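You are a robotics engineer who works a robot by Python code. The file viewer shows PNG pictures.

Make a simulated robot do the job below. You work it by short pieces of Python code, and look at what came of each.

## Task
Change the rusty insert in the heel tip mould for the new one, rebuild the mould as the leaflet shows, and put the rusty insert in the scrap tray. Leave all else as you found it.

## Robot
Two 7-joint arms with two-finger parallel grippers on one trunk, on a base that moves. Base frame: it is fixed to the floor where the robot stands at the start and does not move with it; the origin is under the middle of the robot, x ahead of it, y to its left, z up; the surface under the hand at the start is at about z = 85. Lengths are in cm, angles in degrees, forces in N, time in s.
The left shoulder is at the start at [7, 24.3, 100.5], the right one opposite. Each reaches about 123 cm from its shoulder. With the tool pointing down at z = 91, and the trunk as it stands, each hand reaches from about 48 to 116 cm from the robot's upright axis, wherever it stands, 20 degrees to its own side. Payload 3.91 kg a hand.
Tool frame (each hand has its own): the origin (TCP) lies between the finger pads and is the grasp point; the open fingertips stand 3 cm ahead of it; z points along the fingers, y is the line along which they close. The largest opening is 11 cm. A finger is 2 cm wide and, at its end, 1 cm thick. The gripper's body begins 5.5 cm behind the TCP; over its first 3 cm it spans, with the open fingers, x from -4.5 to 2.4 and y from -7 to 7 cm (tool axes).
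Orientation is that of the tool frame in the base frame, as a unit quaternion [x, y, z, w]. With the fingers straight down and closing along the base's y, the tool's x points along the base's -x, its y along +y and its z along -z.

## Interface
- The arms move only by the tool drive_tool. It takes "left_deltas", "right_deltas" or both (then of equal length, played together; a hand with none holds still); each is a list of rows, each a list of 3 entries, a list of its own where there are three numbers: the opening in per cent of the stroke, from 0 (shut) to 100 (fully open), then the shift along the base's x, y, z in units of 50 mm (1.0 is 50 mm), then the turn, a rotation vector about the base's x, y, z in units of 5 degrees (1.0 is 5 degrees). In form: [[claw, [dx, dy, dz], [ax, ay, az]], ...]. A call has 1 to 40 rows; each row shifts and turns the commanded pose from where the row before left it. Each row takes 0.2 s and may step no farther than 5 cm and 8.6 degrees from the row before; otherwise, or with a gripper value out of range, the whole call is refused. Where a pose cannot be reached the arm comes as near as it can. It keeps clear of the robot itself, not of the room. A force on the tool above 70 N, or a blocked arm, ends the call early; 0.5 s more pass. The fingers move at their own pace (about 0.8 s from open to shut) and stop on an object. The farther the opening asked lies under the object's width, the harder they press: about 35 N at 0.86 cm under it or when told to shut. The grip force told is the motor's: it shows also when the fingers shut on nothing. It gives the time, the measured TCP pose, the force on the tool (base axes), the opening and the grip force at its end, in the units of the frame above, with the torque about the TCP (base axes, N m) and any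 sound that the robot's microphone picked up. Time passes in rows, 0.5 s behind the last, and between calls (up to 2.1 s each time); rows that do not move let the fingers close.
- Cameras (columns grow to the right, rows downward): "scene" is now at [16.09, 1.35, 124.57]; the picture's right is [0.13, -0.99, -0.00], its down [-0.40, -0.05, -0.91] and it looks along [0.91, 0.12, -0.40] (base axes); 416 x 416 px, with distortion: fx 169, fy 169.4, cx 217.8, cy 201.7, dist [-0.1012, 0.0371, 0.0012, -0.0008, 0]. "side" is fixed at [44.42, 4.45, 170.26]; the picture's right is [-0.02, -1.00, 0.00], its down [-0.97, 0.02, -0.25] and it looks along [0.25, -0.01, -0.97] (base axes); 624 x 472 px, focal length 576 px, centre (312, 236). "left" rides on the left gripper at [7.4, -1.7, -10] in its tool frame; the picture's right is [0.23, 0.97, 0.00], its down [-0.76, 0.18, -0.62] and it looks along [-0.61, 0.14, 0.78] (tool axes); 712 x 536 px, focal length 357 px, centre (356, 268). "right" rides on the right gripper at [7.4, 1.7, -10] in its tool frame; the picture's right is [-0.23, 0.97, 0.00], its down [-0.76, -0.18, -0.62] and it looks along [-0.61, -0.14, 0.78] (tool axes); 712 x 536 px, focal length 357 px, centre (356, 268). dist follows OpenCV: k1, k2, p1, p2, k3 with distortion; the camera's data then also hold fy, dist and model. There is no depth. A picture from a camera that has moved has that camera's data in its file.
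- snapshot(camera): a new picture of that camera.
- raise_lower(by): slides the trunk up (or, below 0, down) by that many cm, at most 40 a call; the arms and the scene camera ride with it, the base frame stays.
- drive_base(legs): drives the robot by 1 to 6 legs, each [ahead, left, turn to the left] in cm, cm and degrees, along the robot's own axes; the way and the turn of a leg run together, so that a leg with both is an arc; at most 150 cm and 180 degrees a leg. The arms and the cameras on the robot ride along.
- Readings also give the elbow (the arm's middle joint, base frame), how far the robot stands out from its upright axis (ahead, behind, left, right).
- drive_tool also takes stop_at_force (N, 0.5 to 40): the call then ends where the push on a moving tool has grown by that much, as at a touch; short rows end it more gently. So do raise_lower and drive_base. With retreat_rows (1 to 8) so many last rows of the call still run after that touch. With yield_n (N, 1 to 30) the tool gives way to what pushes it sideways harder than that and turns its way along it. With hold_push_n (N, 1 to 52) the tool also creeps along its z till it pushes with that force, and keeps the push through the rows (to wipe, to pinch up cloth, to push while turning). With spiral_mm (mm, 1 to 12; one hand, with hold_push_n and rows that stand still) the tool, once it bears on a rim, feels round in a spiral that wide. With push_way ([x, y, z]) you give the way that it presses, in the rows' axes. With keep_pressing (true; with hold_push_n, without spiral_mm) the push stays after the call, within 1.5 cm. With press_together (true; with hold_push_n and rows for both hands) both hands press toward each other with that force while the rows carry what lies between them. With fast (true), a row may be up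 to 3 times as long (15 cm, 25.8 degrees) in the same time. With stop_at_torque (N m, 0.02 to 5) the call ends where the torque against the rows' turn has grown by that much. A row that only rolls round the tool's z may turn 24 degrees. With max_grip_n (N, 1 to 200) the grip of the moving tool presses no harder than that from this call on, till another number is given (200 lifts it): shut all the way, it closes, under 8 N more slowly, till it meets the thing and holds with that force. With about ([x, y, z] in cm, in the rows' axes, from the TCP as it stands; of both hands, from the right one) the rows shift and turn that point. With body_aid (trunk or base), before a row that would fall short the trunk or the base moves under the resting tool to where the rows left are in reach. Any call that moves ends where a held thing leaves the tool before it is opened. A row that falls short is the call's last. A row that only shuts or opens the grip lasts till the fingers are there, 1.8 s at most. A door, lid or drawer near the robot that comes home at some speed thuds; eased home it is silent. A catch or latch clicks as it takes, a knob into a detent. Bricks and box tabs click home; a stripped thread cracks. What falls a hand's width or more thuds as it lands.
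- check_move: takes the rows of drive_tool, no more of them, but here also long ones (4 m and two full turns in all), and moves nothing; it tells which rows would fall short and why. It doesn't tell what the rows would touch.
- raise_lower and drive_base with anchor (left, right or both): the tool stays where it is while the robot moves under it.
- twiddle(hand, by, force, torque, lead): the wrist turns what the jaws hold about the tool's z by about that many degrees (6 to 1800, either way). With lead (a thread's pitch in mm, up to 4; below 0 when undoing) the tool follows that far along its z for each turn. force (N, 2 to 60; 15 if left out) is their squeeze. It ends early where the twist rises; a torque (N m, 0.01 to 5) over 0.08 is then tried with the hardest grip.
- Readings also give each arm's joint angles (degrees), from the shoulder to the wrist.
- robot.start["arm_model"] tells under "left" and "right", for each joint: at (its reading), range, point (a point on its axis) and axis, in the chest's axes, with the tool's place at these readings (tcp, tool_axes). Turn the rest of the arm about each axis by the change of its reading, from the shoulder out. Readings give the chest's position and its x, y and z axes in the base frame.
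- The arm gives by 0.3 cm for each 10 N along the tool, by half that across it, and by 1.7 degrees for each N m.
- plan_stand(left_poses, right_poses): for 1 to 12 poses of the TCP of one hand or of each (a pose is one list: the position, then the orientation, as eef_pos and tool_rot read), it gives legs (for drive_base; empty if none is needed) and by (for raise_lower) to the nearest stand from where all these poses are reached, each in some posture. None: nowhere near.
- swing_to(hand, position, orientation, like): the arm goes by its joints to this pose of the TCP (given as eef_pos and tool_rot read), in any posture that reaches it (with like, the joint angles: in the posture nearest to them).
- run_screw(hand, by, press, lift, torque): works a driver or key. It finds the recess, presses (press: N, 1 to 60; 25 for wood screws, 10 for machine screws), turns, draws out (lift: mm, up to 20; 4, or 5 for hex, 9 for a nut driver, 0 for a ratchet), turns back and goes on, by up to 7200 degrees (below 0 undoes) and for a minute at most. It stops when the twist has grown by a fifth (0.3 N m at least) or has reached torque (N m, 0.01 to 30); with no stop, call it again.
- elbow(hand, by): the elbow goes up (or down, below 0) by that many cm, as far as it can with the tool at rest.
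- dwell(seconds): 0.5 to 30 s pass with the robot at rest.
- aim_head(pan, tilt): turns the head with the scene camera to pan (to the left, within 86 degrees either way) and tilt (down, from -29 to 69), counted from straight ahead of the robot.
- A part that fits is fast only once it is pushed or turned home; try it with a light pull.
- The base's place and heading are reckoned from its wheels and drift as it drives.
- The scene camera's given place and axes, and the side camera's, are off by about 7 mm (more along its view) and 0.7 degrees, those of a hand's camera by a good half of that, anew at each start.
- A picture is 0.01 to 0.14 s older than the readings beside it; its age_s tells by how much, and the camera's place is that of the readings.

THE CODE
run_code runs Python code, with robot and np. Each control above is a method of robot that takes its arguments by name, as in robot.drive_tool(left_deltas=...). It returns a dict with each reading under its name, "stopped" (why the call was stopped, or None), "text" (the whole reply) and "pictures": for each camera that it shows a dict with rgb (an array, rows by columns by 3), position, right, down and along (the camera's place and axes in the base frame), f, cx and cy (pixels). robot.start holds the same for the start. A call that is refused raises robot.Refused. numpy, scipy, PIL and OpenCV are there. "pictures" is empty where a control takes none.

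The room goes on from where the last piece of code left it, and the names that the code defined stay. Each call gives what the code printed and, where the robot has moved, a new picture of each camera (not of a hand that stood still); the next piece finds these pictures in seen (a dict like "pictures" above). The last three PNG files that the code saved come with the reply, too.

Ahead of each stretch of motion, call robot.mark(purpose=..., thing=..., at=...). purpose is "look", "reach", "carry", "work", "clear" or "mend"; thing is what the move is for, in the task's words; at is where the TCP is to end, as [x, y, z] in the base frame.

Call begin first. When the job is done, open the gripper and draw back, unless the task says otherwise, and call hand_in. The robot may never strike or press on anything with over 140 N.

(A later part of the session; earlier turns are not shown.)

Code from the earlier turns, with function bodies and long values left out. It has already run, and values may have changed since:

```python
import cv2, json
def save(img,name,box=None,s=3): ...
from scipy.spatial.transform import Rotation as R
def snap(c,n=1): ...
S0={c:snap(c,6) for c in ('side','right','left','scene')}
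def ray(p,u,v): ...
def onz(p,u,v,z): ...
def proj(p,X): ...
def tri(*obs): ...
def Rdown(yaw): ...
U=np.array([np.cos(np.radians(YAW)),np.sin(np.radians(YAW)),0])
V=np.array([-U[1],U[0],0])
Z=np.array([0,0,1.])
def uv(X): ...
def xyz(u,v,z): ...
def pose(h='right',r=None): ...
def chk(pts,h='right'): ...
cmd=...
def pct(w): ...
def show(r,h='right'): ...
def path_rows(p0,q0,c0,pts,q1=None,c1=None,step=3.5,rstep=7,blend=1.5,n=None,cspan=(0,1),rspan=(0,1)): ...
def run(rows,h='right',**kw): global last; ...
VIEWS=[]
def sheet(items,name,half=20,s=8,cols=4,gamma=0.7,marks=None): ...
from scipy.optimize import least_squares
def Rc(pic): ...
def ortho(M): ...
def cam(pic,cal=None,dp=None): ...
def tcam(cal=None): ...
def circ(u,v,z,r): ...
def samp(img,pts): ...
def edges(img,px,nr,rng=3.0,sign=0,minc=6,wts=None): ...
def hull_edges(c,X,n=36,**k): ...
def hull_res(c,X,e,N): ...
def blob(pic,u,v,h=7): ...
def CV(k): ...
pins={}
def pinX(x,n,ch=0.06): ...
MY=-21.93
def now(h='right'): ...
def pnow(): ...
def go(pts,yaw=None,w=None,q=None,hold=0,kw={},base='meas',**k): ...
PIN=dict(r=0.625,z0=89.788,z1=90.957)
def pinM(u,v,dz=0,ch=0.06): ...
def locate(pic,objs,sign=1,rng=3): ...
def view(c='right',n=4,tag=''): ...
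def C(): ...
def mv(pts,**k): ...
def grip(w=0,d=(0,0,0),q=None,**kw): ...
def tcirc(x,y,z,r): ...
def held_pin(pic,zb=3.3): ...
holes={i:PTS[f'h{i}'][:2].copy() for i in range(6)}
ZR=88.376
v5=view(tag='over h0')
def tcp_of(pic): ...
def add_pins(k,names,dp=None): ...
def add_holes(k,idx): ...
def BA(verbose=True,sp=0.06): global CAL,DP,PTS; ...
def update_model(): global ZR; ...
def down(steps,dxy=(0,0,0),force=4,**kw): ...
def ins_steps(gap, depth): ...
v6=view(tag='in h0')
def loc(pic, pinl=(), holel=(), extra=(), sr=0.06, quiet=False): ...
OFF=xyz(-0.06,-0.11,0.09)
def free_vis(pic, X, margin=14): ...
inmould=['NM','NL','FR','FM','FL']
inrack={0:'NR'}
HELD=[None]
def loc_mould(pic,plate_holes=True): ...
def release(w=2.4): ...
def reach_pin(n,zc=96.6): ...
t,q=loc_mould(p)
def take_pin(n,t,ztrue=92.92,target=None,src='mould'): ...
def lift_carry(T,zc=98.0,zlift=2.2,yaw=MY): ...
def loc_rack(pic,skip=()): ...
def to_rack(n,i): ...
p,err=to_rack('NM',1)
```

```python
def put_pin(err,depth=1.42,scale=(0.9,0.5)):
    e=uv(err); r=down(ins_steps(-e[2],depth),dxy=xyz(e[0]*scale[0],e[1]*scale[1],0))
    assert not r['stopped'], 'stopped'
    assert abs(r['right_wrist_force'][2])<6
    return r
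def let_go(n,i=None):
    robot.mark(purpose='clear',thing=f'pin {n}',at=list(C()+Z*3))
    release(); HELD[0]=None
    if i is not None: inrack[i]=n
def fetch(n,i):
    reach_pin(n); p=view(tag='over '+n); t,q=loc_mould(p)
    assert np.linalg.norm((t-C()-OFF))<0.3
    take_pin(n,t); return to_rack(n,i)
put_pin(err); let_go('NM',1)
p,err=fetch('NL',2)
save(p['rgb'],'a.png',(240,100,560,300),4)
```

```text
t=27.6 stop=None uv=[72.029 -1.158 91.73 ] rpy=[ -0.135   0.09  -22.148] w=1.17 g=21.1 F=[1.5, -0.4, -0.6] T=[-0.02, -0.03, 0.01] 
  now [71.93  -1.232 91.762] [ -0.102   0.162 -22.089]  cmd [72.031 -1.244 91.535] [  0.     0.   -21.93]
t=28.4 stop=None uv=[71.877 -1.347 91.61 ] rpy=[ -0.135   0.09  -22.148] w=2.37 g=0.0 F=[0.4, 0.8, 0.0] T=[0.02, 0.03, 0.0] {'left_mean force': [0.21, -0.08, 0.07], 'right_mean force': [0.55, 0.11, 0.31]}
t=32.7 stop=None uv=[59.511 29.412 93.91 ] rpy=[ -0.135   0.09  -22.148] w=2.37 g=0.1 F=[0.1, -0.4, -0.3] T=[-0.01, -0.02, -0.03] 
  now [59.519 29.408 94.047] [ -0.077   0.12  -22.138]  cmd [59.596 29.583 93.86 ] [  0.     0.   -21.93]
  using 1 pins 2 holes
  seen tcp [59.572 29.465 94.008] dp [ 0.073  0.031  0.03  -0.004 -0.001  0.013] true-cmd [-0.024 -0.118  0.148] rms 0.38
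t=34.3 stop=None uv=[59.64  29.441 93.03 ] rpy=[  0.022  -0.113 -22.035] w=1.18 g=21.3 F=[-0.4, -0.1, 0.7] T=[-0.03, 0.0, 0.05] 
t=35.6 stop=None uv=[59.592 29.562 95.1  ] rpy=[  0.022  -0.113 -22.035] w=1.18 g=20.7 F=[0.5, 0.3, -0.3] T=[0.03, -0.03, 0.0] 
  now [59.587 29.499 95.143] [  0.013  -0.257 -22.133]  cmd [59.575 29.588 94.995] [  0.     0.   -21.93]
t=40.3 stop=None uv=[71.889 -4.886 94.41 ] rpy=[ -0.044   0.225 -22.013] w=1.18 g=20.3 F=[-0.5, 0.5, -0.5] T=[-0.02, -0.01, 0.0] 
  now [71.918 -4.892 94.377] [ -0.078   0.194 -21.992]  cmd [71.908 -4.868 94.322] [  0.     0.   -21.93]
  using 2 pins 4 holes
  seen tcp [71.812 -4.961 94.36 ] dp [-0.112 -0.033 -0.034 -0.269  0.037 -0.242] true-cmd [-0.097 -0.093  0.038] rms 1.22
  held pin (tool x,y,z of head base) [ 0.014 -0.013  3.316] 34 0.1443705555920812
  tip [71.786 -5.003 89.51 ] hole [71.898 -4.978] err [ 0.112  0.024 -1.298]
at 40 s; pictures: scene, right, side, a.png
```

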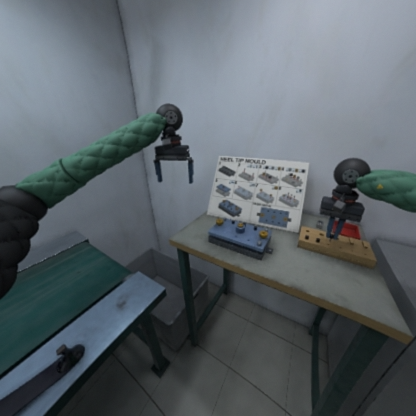

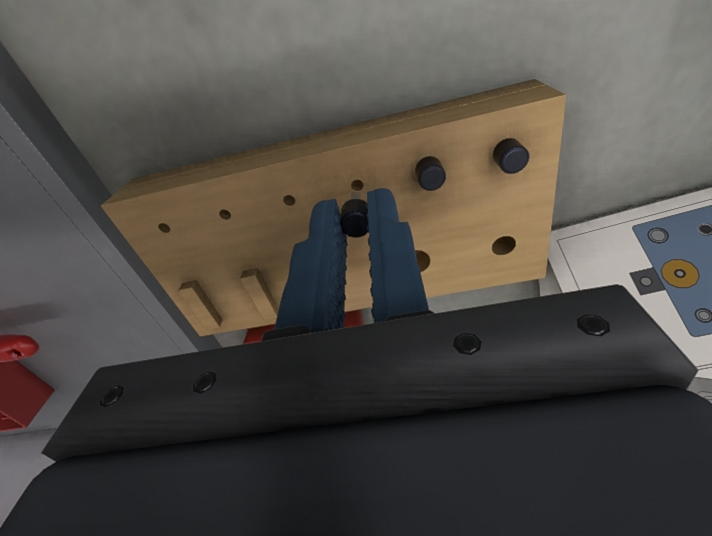

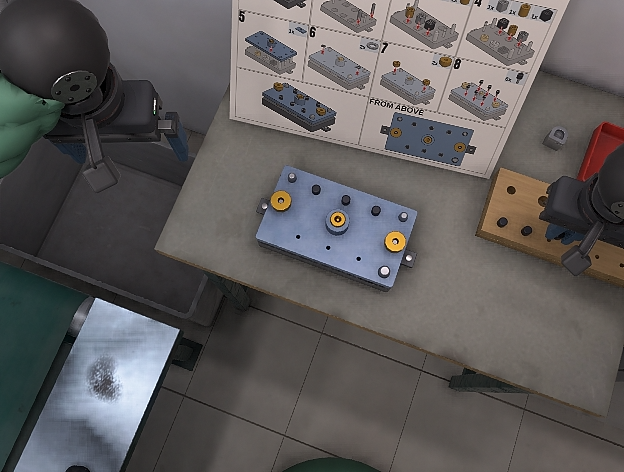

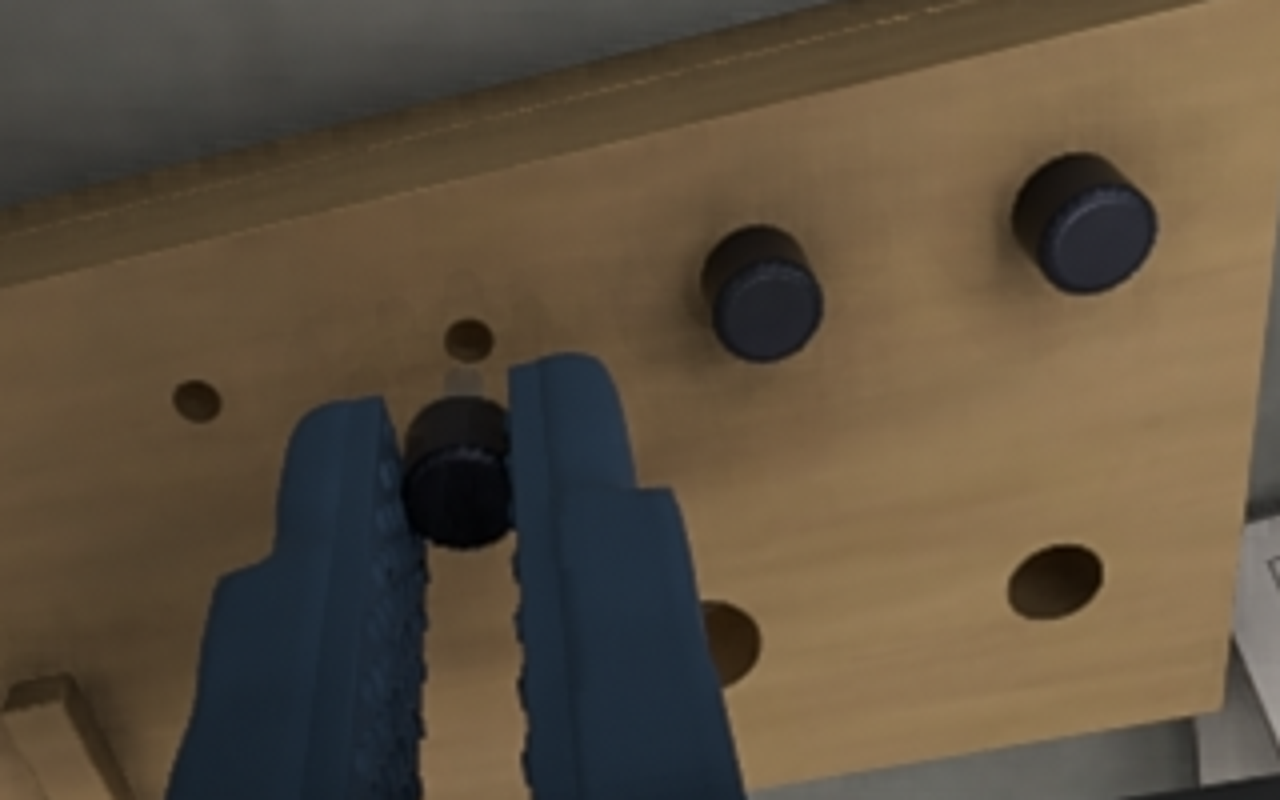

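```python
def fit_pin(c,u,v,dz,freez=False):
    x=np.array([u,v,dz])
    for it in range(3):
        e,N=hull_edges(c,pinM(*x),sign=1)
        x=least_squares(lambda x:np.r_[hull_res(c,pinM(*x),e,N)/.3,(x[2]-dz)/(1 if freez else .001)],x,loss='soft_l1').x
    return x
for k,idx in[(len(VIEWS)-1,[2,3,4,5]),(len(VIEWS)-3,[1,2,3,4,5]),(6,[1,2,3,4,5])]:
    pic=VIEWS[k]; print(k,pic['tag'])
    t,q=loc(pic,holel=[(*holes[i],ZR) for i in idx],sr=0.03); c=cam(pic,None,pic['dp'])
    for i in idx: print('   h',i,uv(onz(c,*blob(pic,*proj(c,xyz(*holes[i],ZR)),9),ZR))[:2]-holes[i])
    if k!=6:
        for i in range(idx[0]): print('   pin',i,fit_pin(c,*holes[i],ZR-PIN['z0']-.03)[:2]-holes[i])
t,q=p['true']; hp=held_pin(p,3.3); tip=t+q.apply([hp[0],hp[1],4.85]); err=xyz(*holes[2],ZR)-tip; print(uv(err))
a=snap('side',4)['rgb'].astype(float); b=VIEWS[0]
print(np.abs(a[165:200,490:520]-S0['side']['rgb'][165:200,490:520]).mean())
sheet([({'rgb':S0['side']['rgb']},505,180,'start'),({'rgb':a.astype(np.uint8)},505,180,'now')],'a.png',half=20,s=12)
```

```text
10 over h2
  seen tcp [71.787 -5.001 94.395] dp [-0.149 -0.061  0.001  0.001  0.    -0.007] true-cmd [-0.122 -0.133  0.073] rms 0.54
   h 2 [-0.005  0.002]
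   h 3 [ 0.006 -0.005]
   h 4 [-0.003  0.002]
   h 5 [ 0.003 -0.001]
   pin 0 [-0.027  0.025]
   pin 1 [-0.034 -0.051]
8 over h1
  seen tcp [71.869 -1.373 94.459] dp [-0.072 -0.043  0.01   0.     0.    -0.009] true-cmd [-0.072 -0.109  0.137] rms 0.3
   h 1 [-0.003  0.002]
   h 2 [ 0.001 -0.   ]
   h 3 [-0.    -0.004]
   h 4 [ 0. -0.]
   h 5 [0.002 0.002]
   pin 0 [-0.023  0.023]
6 in h0
  seen tcp [71.833  2.294 91.738] dp [-0.053 -0.067  0.016 -0.015  0.006  0.029] true-cmd [-0.062 -0.144  0.158] rms 0.51
   h 1 [ 0.007 -0.001]
   h 2 [0.002 0.001]
   h 3 [ 0.001 -0.005]
   h 4 [-0.006  0.003]
   h 5 [-0.006  0.007]
  held pin (tool x,y,z of head base) [ 0.024 -0.011  3.298] 34 0.13868749521082469
[ 0.153  0.04  -1.333]
9.271746031746032
at 40 s; pictures: a.png
```

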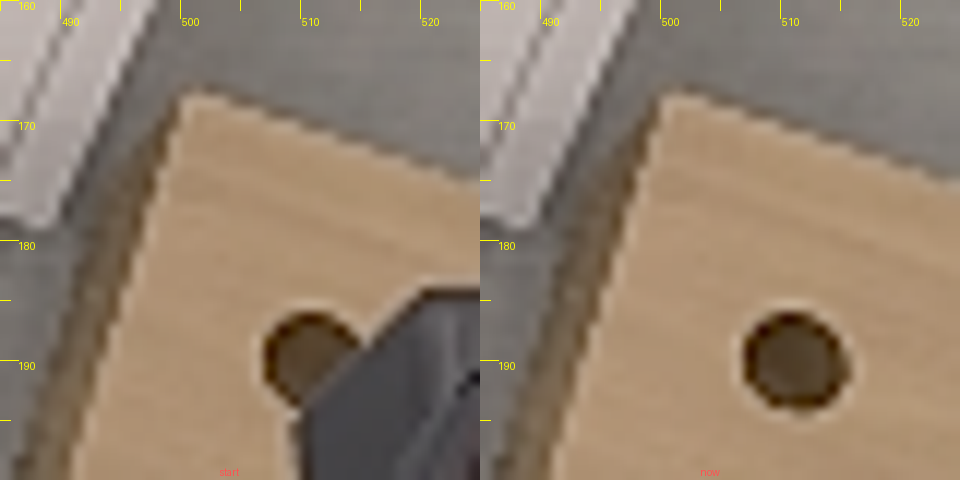

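```python
RP={}
c=cam(p,None,p['dp'])
for i in(0,1): RP[i]=fit_pin(c,*holes[i],ZR-PIN['z0']-.03)
def loc_rack(pic,skip=()):
    pl=[tuple(RP[i]) for i in inrack if i in RP and i not in skip and free_vis(pic,xyz(*holes[i],88.8))]
    hl=[(*holes[i],ZR) for i in holes if i not in inrack and i not in skip and free_vis(pic,xyz(*holes[i],ZR),9)]
    print('  using',len(pl),'pins',len(hl),'holes'); t,q=loc(pic,pl,hl,sr=0.03)
    c=cam(pic,None,pic['dp'])
    for i in inrack:
        if i not in RP and i not in skip and free_vis(pic,xyz(*holes[i],88.8)):
            RP[i]=fit_pin(c,*holes[i],ZR-PIN['z0']-.03); print('  racked pin',i,RP[i][:2]-holes[i])
    return t,q
def to_rack(n,i):
    T=xyz(*holes[i],ZR+4.9+1.3)-OFF+U*0.05
    robot.mark(purpose='carry',thing=f'pin {n} to the rack',at=list(xyz(*holes[i],91.65)))
    lift_carry(T); inmould.remove(n)
    p=view(tag=f'over h{i}'); t,q=loc_rack(p); hp=held_pin(p,3.31)
    tip=t+q.apply([hp[0],hp[1],4.85]); err=xyz(*holes[i],ZR)-tip; print('  tip',uv(tip),'hole',holes[i],'err',uv(err))
    return p,err
put_pin(err,scale=(0.85,0.8)); let_go('NL',2)
reach_pin('FR'); p=view(tag='over FR'); t,q=loc_mould(p)
save(p['rgb'],'a.png',(140,60,600,330),3)
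```

```text
t=42.6 stop=None uv=[72.038 -4.828 91.83 ] rpy=[ -0.044   0.225 -22.013] w=1.18 g=21.2 F=[0.1, -0.6, 0.4] T=[0.0, -0.05, 0.01] 
  now [72.049 -4.9   91.824] [ -0.096   0.07  -22.119]  cmd [72.038 -4.837 91.569] [  0.     0.   -21.93]
t=43.1 stop=None uv=[71.943 -4.94  91.7  ] rpy=[  0.069   0.247 -22.013] w=2.37 g=0.0 F=[0.2, 0.2, -0.5] T=[0.04, 0.0, 0.0] {'left_mean force': [0.01, 0.31, -0.1], 'right_mean force': [0.17, -0.46, 0.11]}
t=46.9 stop=None uv=[66.83  20.165 94.03 ] rpy=[ -0.044   0.225 -22.013] w=2.37 g=0.0 F=[-0.1, 0.5, -0.6] T=[0.0, 0.01, 0.0] 
  now [66.91  20.185 94.024] [ -0.043   0.135 -22.05 ]  cmd [66.883 20.306 93.86 ] [  0.     0.   -21.93]
  using 3 pins 0 holes
  seen tcp [66.838 20.125 93.939] dp [-0.048 -0.034 -0.088 -0.005  0.013  0.019] true-cmd [-0.046 -0.181  0.079] rms 0.42
at 47 s; pictures: scene, right, side, a.png
```

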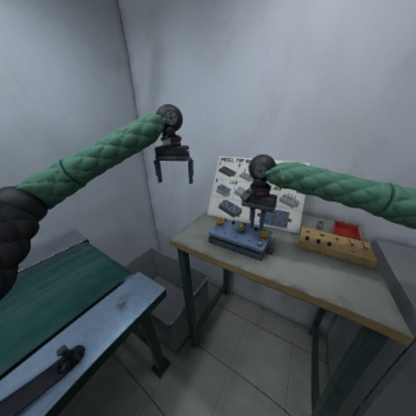

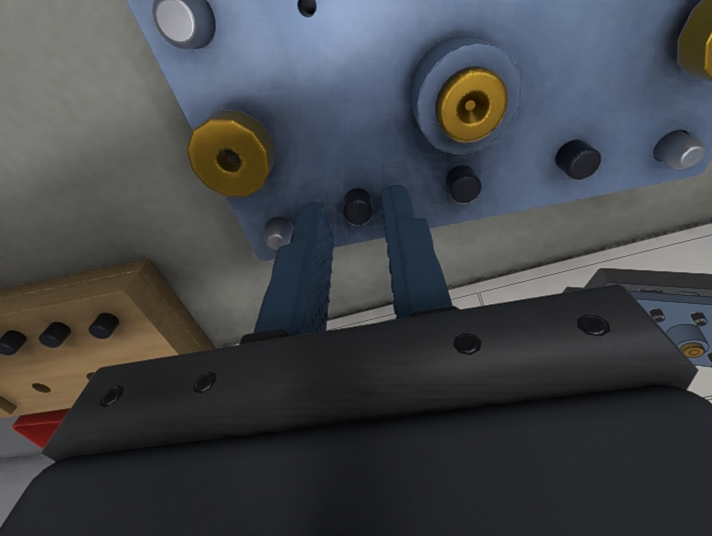

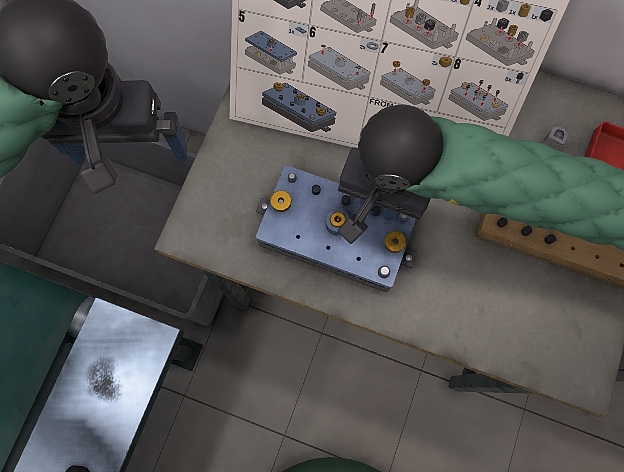

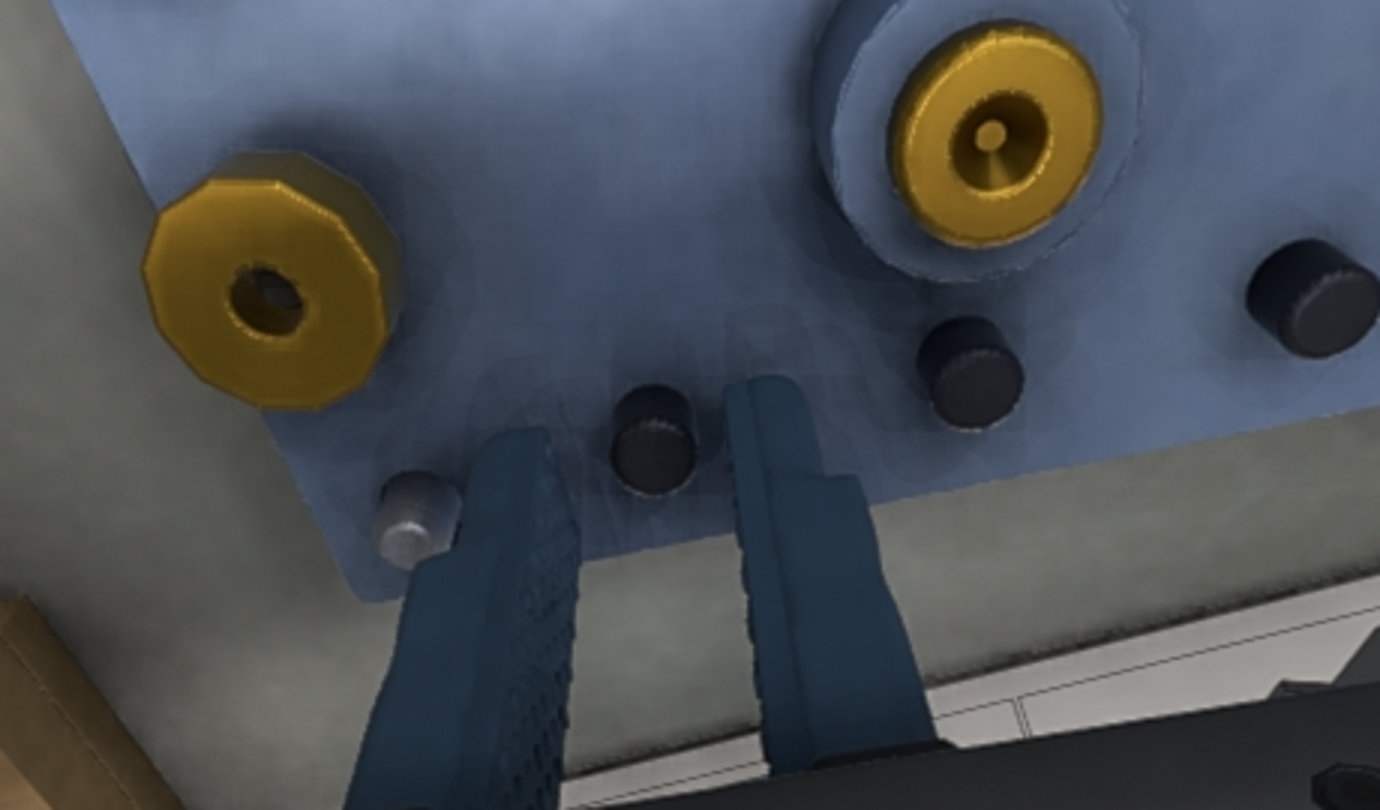

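```python
take_pin('FR',t); p,err=to_rack('FR',3)
assert np.linalg.norm(err[:2])<0.25
put_pin(err,scale=(0.85,0.8)); let_go('FR',3)
p,err=fetch('FM',4)
save(p['rgb'],'a.png',(240,100,560,300),4)
```

```text
t=48.8 stop=None uv=[66.812 20.265 92.88 ] rpy=[ -0.203  -0.156 -22.013] w=1.18 g=21.2 F=[-0.7, 0.0, 1.0] T=[0.07, 0.04, 0.0] 
t=50.1 stop=None uv=[66.791 20.236 95.27 ] rpy=[ -0.203  -0.156 -22.013] w=1.18 g=21.6 F=[0.3, -1.0, -0.6] T=[0.02, 0.0, 0.0] 
  now [66.847 20.216 95.256] [ -0.158  -0.088 -21.998]  cmd [66.875 20.348 95.036] [  0.     0.   -21.93]
t=54.1 stop=None uv=[71.873 -8.49  94.64 ] rpy=[ -0.091  -0.134 -22.013] w=1.18 g=21.8 F=[0.5, -0.6, 0.2] T=[-0.01, 0.0, -0.02] 
  now [71.781 -8.575 94.448] [ -0.131  -0.112 -22.087]  cmd [71.967 -8.47  94.322] [  0.     0.   -21.93]
  using 2 pins 3 holes
  seen tcp [71.785 -8.539 94.462] dp [-0.041  0.01  -0.082 -0.015  0.004  0.056] true-cmd [-0.182 -0.069  0.14 ] rms 0.42
  racked pin 2 [-0.043  0.039]
  held pin (tool x,y,z of head base) [-0.011 -0.007  3.395] 34 0.19491816668585
  tip [71.805 -8.559 89.612] hole [71.857 -8.58 ] err [ 0.052 -0.021 -1.4  ]
t=56.8 stop=None uv=[71.934 -8.563 91.63 ] rpy=[ -0.091  -0.134 -22.013] w=1.18 g=21.3 F=[0.4, 0.3, 0.3] T=[0.0, 0.01, 0.0] 
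  now [71.856 -8.488 91.502] [ -0.019  -0.164 -22.004]  cmd [72.011 -8.487 91.502] [  0.     0.   -21.93]
t=57.5 stop=None uv=[71.915 -8.571 91.66 ] rpy=[ -0.091  -0.134 -22.013] w=2.36 g=0.0 F=[0.4, 0.0, 0.4] T=[0.01, -0.01, 0.0] {'left_mean force': [0.12, 0.19, -0.13], 'right_mean force': [0.49, -0.1, -0.08]}
t=62.1 stop=None uv=[66.868 24.809 94.07 ] rpy=[ -0.09   -0.135 -22.148] w=2.36 g=0.2 F=[0.4, 0.2, 0.9] T=[0.02, 0.0, -0.01] 
  now [66.842 24.688 93.988] [ -0.154  -0.029 -22.172]  cmd [66.935 24.907 93.86 ] [  0.     0.   -21.93]
  using 2 pins 2 holes
  seen tcp [66.901 24.719 94.008] dp [ 0.032 -0.045 -0.021  0.02   0.04   0.156] true-cmd [-0.034 -0.188  0.148] rms 1.46
t=63.8 stop=None uv=[66.785 24.884 92.88 ] rpy=[ -0.044   0.225 -22.26 ] w=1.17 g=20.8 F=[-0.5, 0.6, 0.5] T=[0.02, -0.02, 0.01] 
t=65.1 stop=None uv=[66.828 24.965 95.16 ] rpy=[  0.069   0.247 -22.013] w=1.17 g=20.9 F=[0.4, 0.6, -0.4] T=[-0.02, -0.01, -0.01] 
  now [66.925 24.944 95.141] [  0.057   0.29  -22.06 ]  cmd [66.919 24.953 94.995] [  0.     0.   -21.93]
t=69.8 stop=None uv=[ 71.805 -12.072  94.42 ] rpy=[  0.047   0.359 -22.013] w=1.17 g=20.7 F=[-0.2, 0.2, -0.5] T=[0.05, -0.02, -0.02] 
  now [ 71.949 -12.162  94.457] [ -0.065   0.273 -22.15 ]  cmd [ 71.934 -12.077  94.322] [  0.     0.   -21.93]
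  using 3 pins 2 holes
  seen tcp [ 71.725 -12.121  94.466] dp [-0.143  0.052  0.027 -0.003  0.001  0.089] true-cmd [-0.209 -0.044  0.144] rms 0.51
  racked pin 3 [-0.039 -0.015]
  held pin (tool x,y,z of head base) [-0.083 -0.02   3.356] 34 0.17474152984527636
  tip [ 71.785 -12.147  89.615] hole [ 71.824 -12.187] err [ 0.039 -0.04  -1.403]
at 70 s; pictures: scene, right, side, a.png
```

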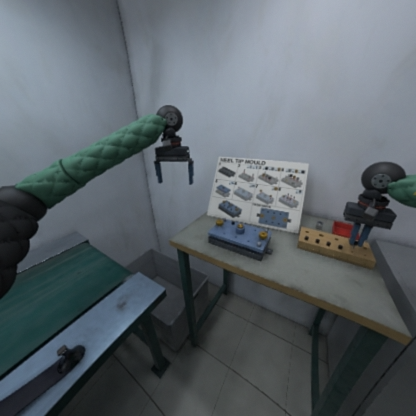

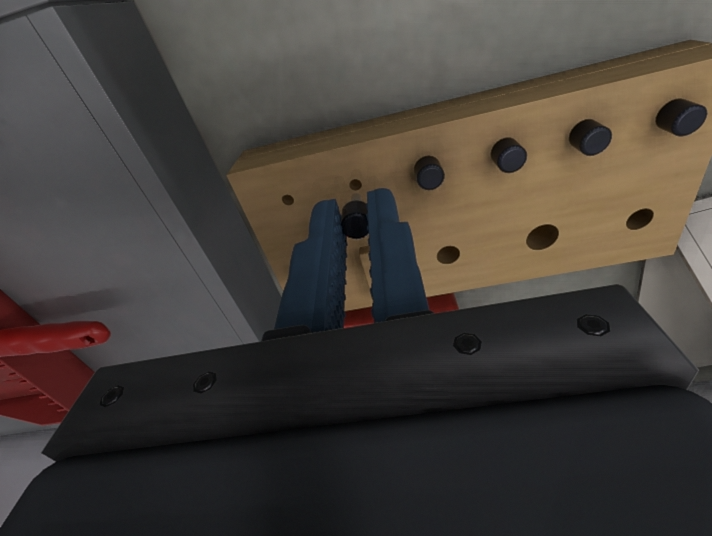

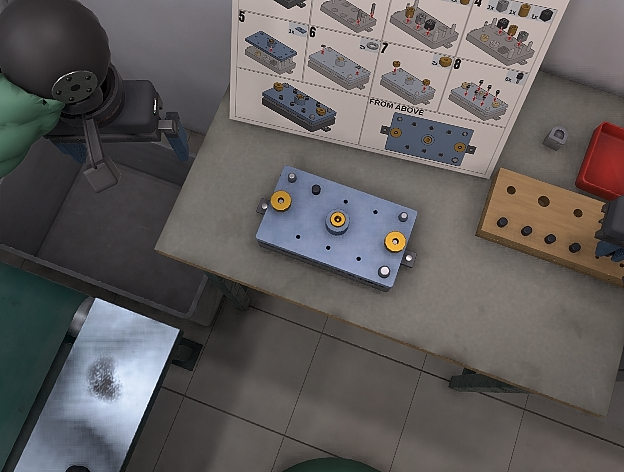

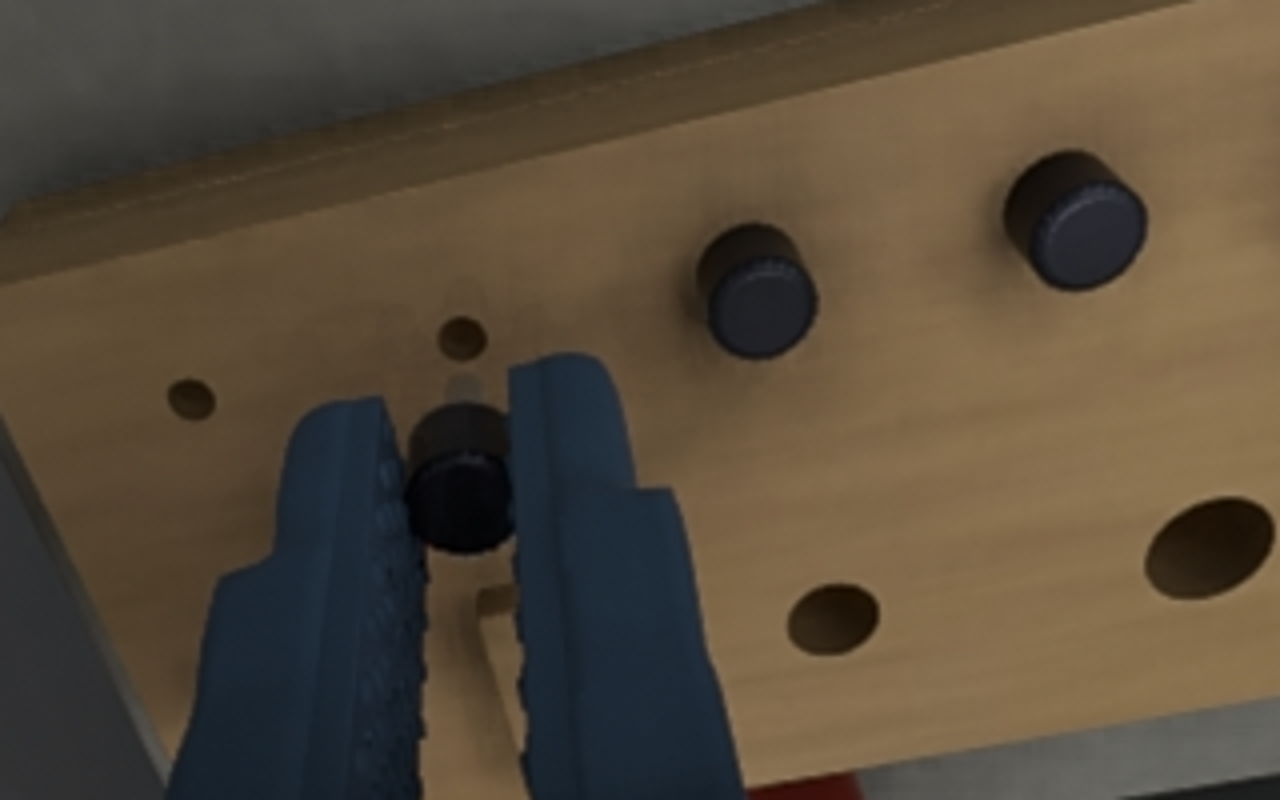

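```python
ca=cam(p,None,p['dp']); cb=CV(0)
for z in (86,88,90,92,94): print(z,uv(onz(ca,57,8,z)),uv(onz(ca,255,325,z)),uv(onz(cb,0,115,z)),uv(onz(cb,102,340,z)))
put_pin(err,scale=(0.85,0.8)); let_go('FM',4)
reach_pin('FL'); p=view(tag='over FL'); t,q=loc_mould(p)
save(p['rgb'],'a.png',(140,30,600,330),3)
```

```text
86 [ 61.792 -22.886  86.   ] [ 82.17  -22.787  86.   ] [ 67.234 -21.908  86.   ] [ 92.357 -21.958  86.   ]
88 [ 62.057 -21.552  88.   ] [ 80.28  -21.463  88.   ] [ 66.437 -20.103  88.   ] [ 89.722 -20.15   88.   ]
90 [ 62.321 -20.218  90.   ] [ 78.391 -20.139  90.   ] [ 65.64  -18.298  90.   ] [ 87.087 -18.341  90.   ]
92 [ 62.586 -18.884  92.   ] [ 76.502 -18.816  92.   ] [ 64.843 -16.493  92.   ] [ 84.453 -16.532  92.   ]
94 [ 62.851 -17.549  94.   ] [ 74.613 -17.492  94.   ] [ 64.047 -14.688  94.   ] [ 81.818 -14.723  94.   ]
t=72.2 stop=None uv=[ 71.742 -12.075  91.81 ] rpy=[  0.046   0.36  -22.148] w=1.17 g=21.2 F=[0.9, -0.2, -0.7] T=[0.02, -0.03, 0.0] 
  now [ 71.913 -12.275  91.774] [  0.065   0.262 -22.08 ]  cmd [ 71.968 -12.109  91.499] [  0.     0.   -21.93]
t=73.0 stop=None uv=[ 71.828 -12.074  91.65 ] rpy=[  0.046   0.36  -22.148] w=2.38 g=0.1 F=[-0.6, -0.1, 0.1] T=[0.02, 0.0, 0.01] {'left_mean force': [-0.15, -0.22, -0.11], 'right_mean force': [0.28, -0.18, -0.01]}
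t=78.2 stop=None uv=[66.806 29.543 94.14 ] rpy=[  0.      0.    -22.013] w=2.38 g=0.1 F=[0.5, 0.0, 0.3] T=[0.01, -0.04, 0.03] 
  now [66.9   29.409 94.013] [ -0.033   0.058 -22.002]  cmd [66.987 29.507 93.86 ] [  0.     0.   -21.93]
  using 1 pins 4 holes
Traceback (most recent call last):
  File "code23", line 5, in <module>
    reach_pin('FL'); p=view(tag='over FL'); t,q=loc_mould(p)
                                                ~~~~~~~~~^^^
  File "code17", line 34, in loc_mould
    print('  using',len(pl),'pins',len(hl),'holes'); return loc(pic,pl,hl)
                                                            ~~~^^^^^^^^^^^
  File "code17", line 8, in loc
    B=[(xyz(*h),blob(pic,*proj(c,xyz(*h)),9)) for h in holel]
                ~~~~^^^^^^^^^^^^^^^^^^^^^^^^
  File "code9", line 36, in blob
    bg=np.percentile(g,70); lo=np.percentile(g,5); w=np.clip((bg-g)/(bg-lo)*1.6-0.3,0,1)
IndexError: index -1 is out of bounds for axis 0 with size 0
at 78 s; pictures: scene, right, side
```

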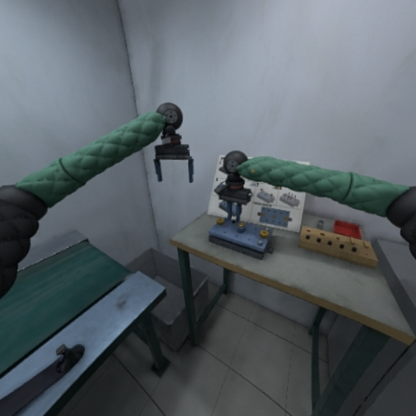

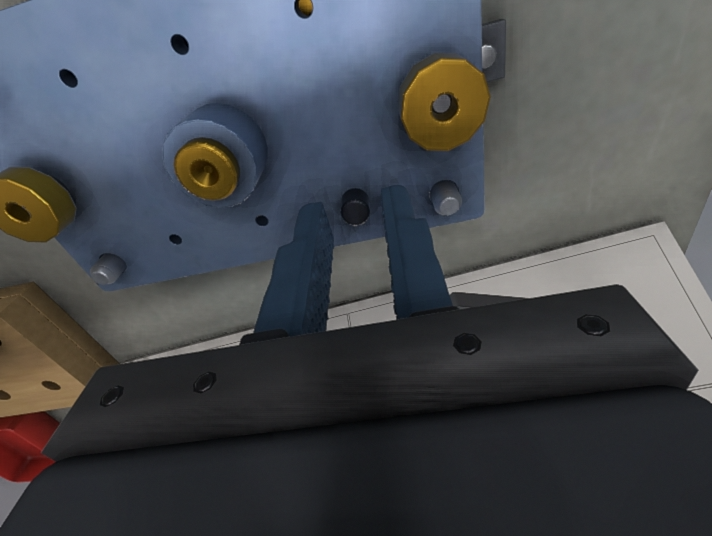

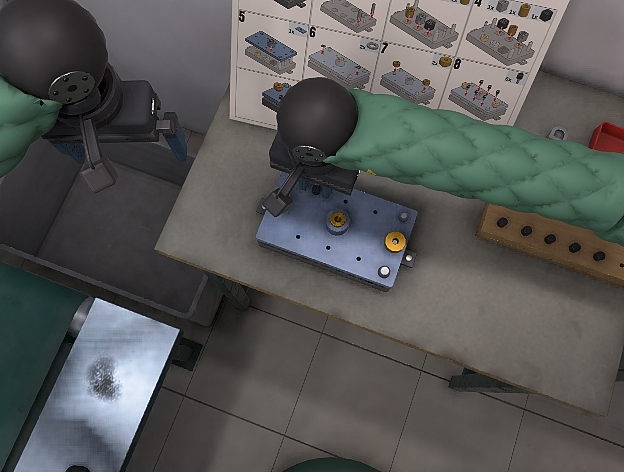

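```python
t,q=loc(p,[(*pins['FL'],0)],[(*pins[n],PIN['z0']+.03) for n in('FR','FM')],sr=0.03)
c=cam(p,None,p['dp'])
for n in('FR','FM','NR','NM'): print(n,uv(onz(c,*blob(p,*proj(c,xyz(*pins[n],89.65)),13),89.65))[:2]-pins[n])
vFL=p
take_pin('FL',t); p,err=to_rack('FL',5)
save(p['rgb'],'a.png',(240,100,560,300),4)
```

```text
seen tcp [66.897 29.456 94.061] dp [ 0.033 -0.034 -0.016  0.003 -0.001 -0.005] true-cmd [-0.09  -0.051  0.201] rms 0.28
FR [0.001 0.002]
FM [-0.028 -0.012]
NR [-0.01  -0.019]
NM [-0.019 -0.016]
t=80.7 stop=None uv=[66.953 29.471 92.95 ] rpy=[  0.112   0.022 -22.013] w=1.19 g=20.6 F=[0.3, -1.0, 1.3] T=[0.0, 0.01, 0.01] 
t=81.9 stop=None uv=[66.958 29.43  95.02 ] rpy=[  0.112   0.022 -22.013] w=1.19 g=21.0 F=[0.2, 0.0, 0.4] T=[0.0, 0.04, 0.0] 
  now [66.969 29.357 95.183] [  0.12    0.104 -22.101]  cmd [67.005 29.472 94.964] [  0.     0.   -21.93]
t=87.3 stop=None uv=[ 71.898 -15.623  94.38 ] rpy=[  0.181   0.269 -22.013] w=1.19 g=20.6 F=[0.0, 0.5, -0.6] T=[-0.02, 0.02, -0.02] 
  now [ 71.834 -15.726  94.414] [  0.237   0.226 -22.077]  cmd [ 71.892 -15.68   94.322] [  0.     0.   -21.93]
  using 3 pins 1 holes
  seen tcp [ 71.698 -15.763  94.42 ] dp [-0.189 -0.021  0.023 -0.016  0.005  0.051] true-cmd [-0.194 -0.084  0.098] rms 0.48
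  racked pin 4 [-0.047 -0.027]
  held pin (tool x,y,z of head base) [ 0.041 -0.013  3.318] 34 0.14015536743168563
  tip [ 71.638 -15.757  89.57 ] hole [ 71.782 -15.79 ] err [ 0.144 -0.033 -1.358]
at 87 s; pictures: scene, right, side, a.png
```

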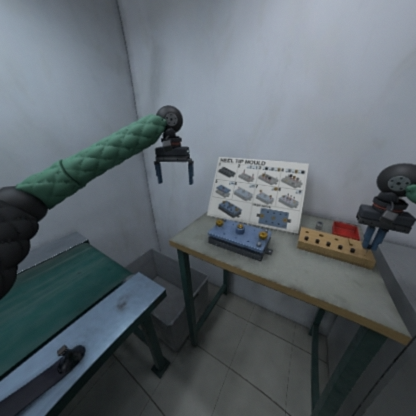

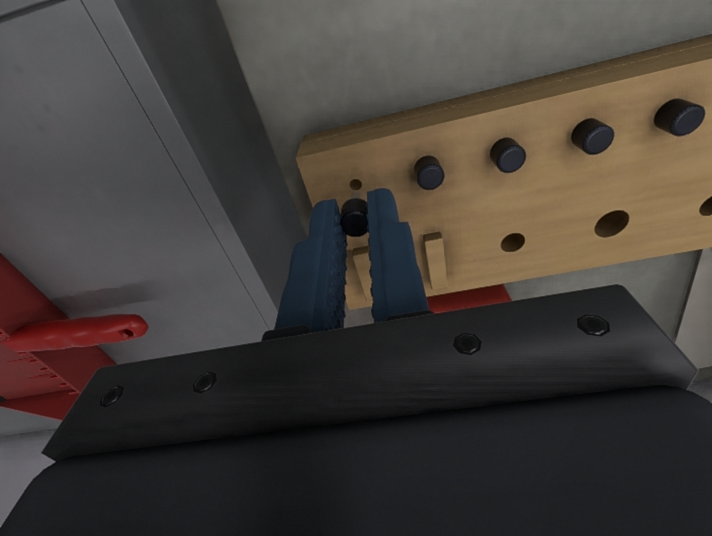

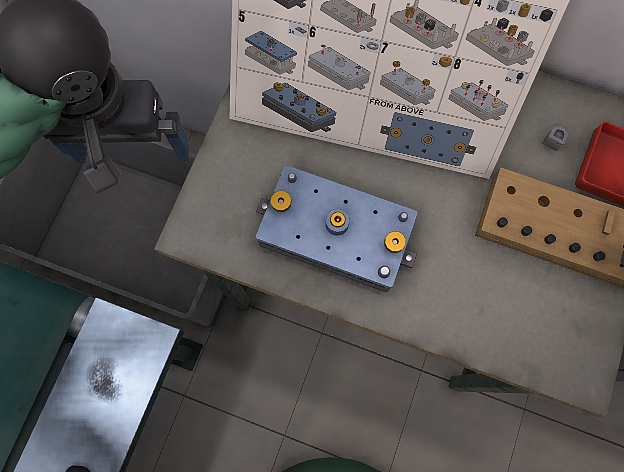

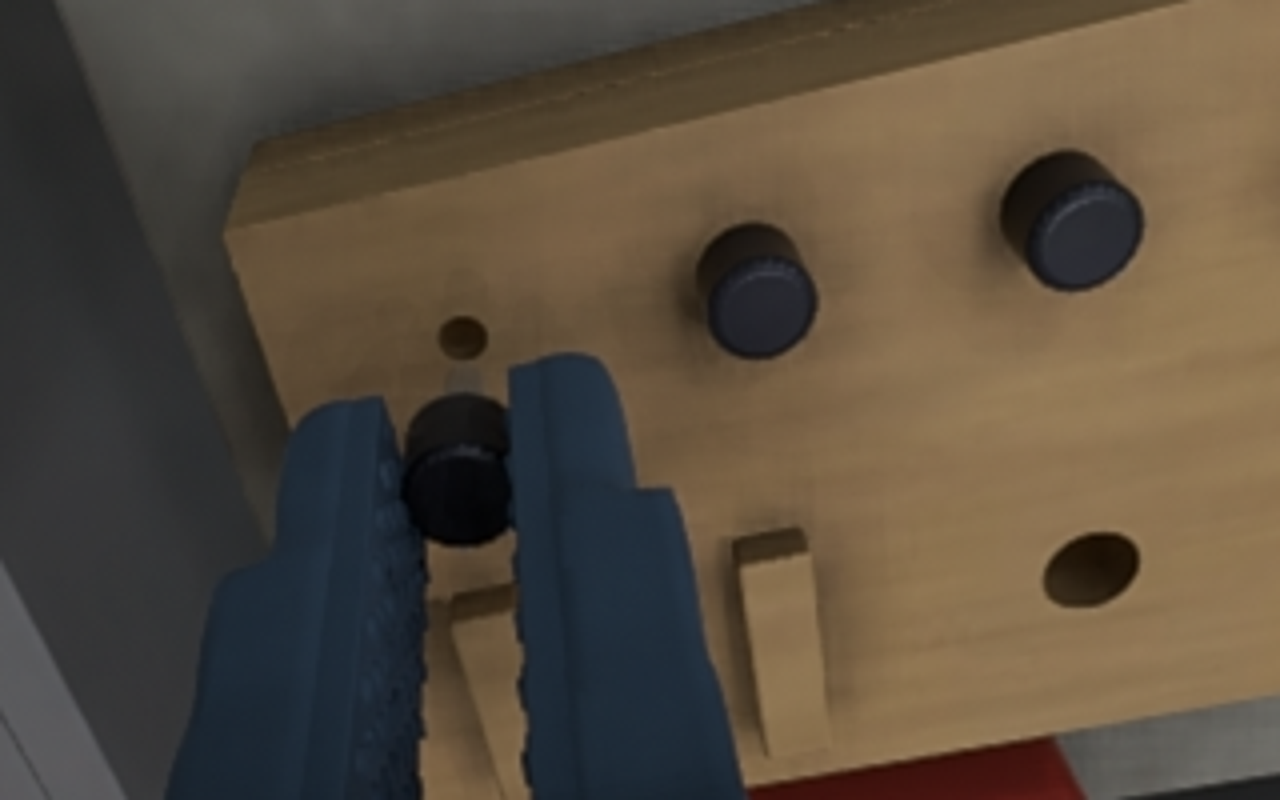

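```python
put_pin(err,scale=(0.85,0.8)); let_go('FL',5)
p=view(tag='rel h5'); loc_rack(p,skip=(5,))
for k,pv in enumerate(VIEWS): print(k,pv['tag'],end='; ')
def CV(k):
    pv=VIEWS[k]; return cam(pv,None,DP[k] if k in DP else pv.get('dp'))
def poly(u,v,z,r,ph,n=12):
    a=np.radians(ph)+np.arange(n)*2*np.pi/n
    P_=xyz(u,v,z)+r*(np.cos(a)[:,None]*U+np.sin(a)[:,None]*V)
    return P_
def nutM(x): return np.r_[poly(x[0],x[1],x[2],x[4],x[5]),poly(x[0],x[1],x[3],x[4],x[5])]
def yellow_edges(c,X):
    # outline points of the yellow patch round the projected model
    im=c['rgb'].astype(float); y=(im[...,0]-im[...,2])/(im.sum(2)+30)
    P2=proj(c,X); H=cv2.convexHull(P2.astype(np.float32))[:,0]; cen=H.mean(0); px=[];N=[]
    for a,b in zip(H,np.roll(H,-1,0)):
        L=np.linalg.norm(b-a)
        if L<3: continue
        n=np.array([b[1]-a[1],a[0]-b[0]])/L
        if n@(a-cen)<0: n=-n
        for s in np.linspace(.25,.75,max(2,int(L/3))): px.append(a+(b-a)*s); N.append(n)
    px,N=np.array(px,float),np.array(N,float)
    e,ok=edges(c['rgb'],px,N,rng=4,wts=(-.5,-.2,.7),minc=8); return e[ok],N[ok]
def fit_nut(x0,cams):
    best=None
    for ph in(0,10,20):
        x=np.r_[x0[:5],ph]
        for it in range(5):
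            E=[(c,*yellow_edges(c,nutM(x))) for c in cams]
            s=least_squares(lambda x:np.concatenate([hull_res(c,nutM(x),e,N) for c,e,N in E]),x,loss='soft_l1',f_scale=.4); x=s.x
        rms=np.sqrt(np.mean(s.fun**2))
        if best is None or rms<best[0]: best=(rms,x)
    return best
tag={pv['tag']:k for k,pv in enumerate(VIEWS)}
print()
nR=fit_nut([63.1,16.1,90.5,91.5,1.55],[CV(0),CV(tag['over NM']),CV(tag['over FR'])]); print(nR)
nL=fit_nut([63.3,33.5,90.5,91.5,1.55],[CV(1),CV(4),CV(tag['over NM']),CV(tag['over NL']),CV(tag['over FL'])]); print(nL)
its=[];mk=[]
for k,x in[(0,nR[1]),(tag['over NM'],nR[1]),(tag['over FR'],nR[1]),(1,nL[1]),(tag['over NL'],nL[1]),(tag['over FL'],nL[1])]:
    P2=proj(CV(k),nutM(x)); its.append((VIEWS[k],*P2.mean(0),k)); mk.append(P2)
sheet(its,'a.png',half=55,s=4,cols=3,marks=mk)
save(p['rgb'],'b.png',(240,100,560,340),4)
```

```text
t=89.6 stop=None uv=[ 71.839 -15.775  91.78 ] rpy=[  0.181   0.269 -22.013] w=1.19 g=20.7 F=[-0.3, 0.4, 0.3] T=[-0.02, -0.01, 0.0] 
  now [ 71.884 -15.832  91.684] [  0.22    0.151 -21.982]  cmd [ 72.015 -15.706  91.544] [  0.     0.   -21.93]
t=90.4 stop=None uv=[ 71.837 -15.798  91.81 ] rpy=[  0.181   0.269 -22.013] w=2.37 g=0.0 F=[-0.5, 0.6, 0.8] T=[0.0, -0.01, -0.01] {'left_mean force': [-0.12, -0.26, 0.13], 'right_mean force': [0.32, -0.2, -0.21]}
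  using 3 pins 0 holes
  seen tcp [ 71.798 -15.85   91.664] dp [-0.067 -0.004 -0.093  0.005 -0.003 -0.002] true-cmd [-0.217 -0.144  0.12 ] rms 0.36
0 start; 1 hover1; 2 at NR; 3 grip NR; 4 lift NR; 5 over h0; 6 in h0; 7 over NM; 8 over h1; 9 over NL; 10 over h2; 11 over FR; 12 over h3; 13 over FM; 14 over h4; 15 over FL; 16 over h5; 17 rel h5; 
(np.float64(0.7725389782704053), array([63.111, 16.23 , 90.476, 91.654,  1.466,  4.166]))
(np.float64(1.0132543347241065), array([63.331, 33.472, 90.456, 91.604,  1.443, 11.473]))
at 90 s; pictures: scene, right, side, a.png, b.png
```

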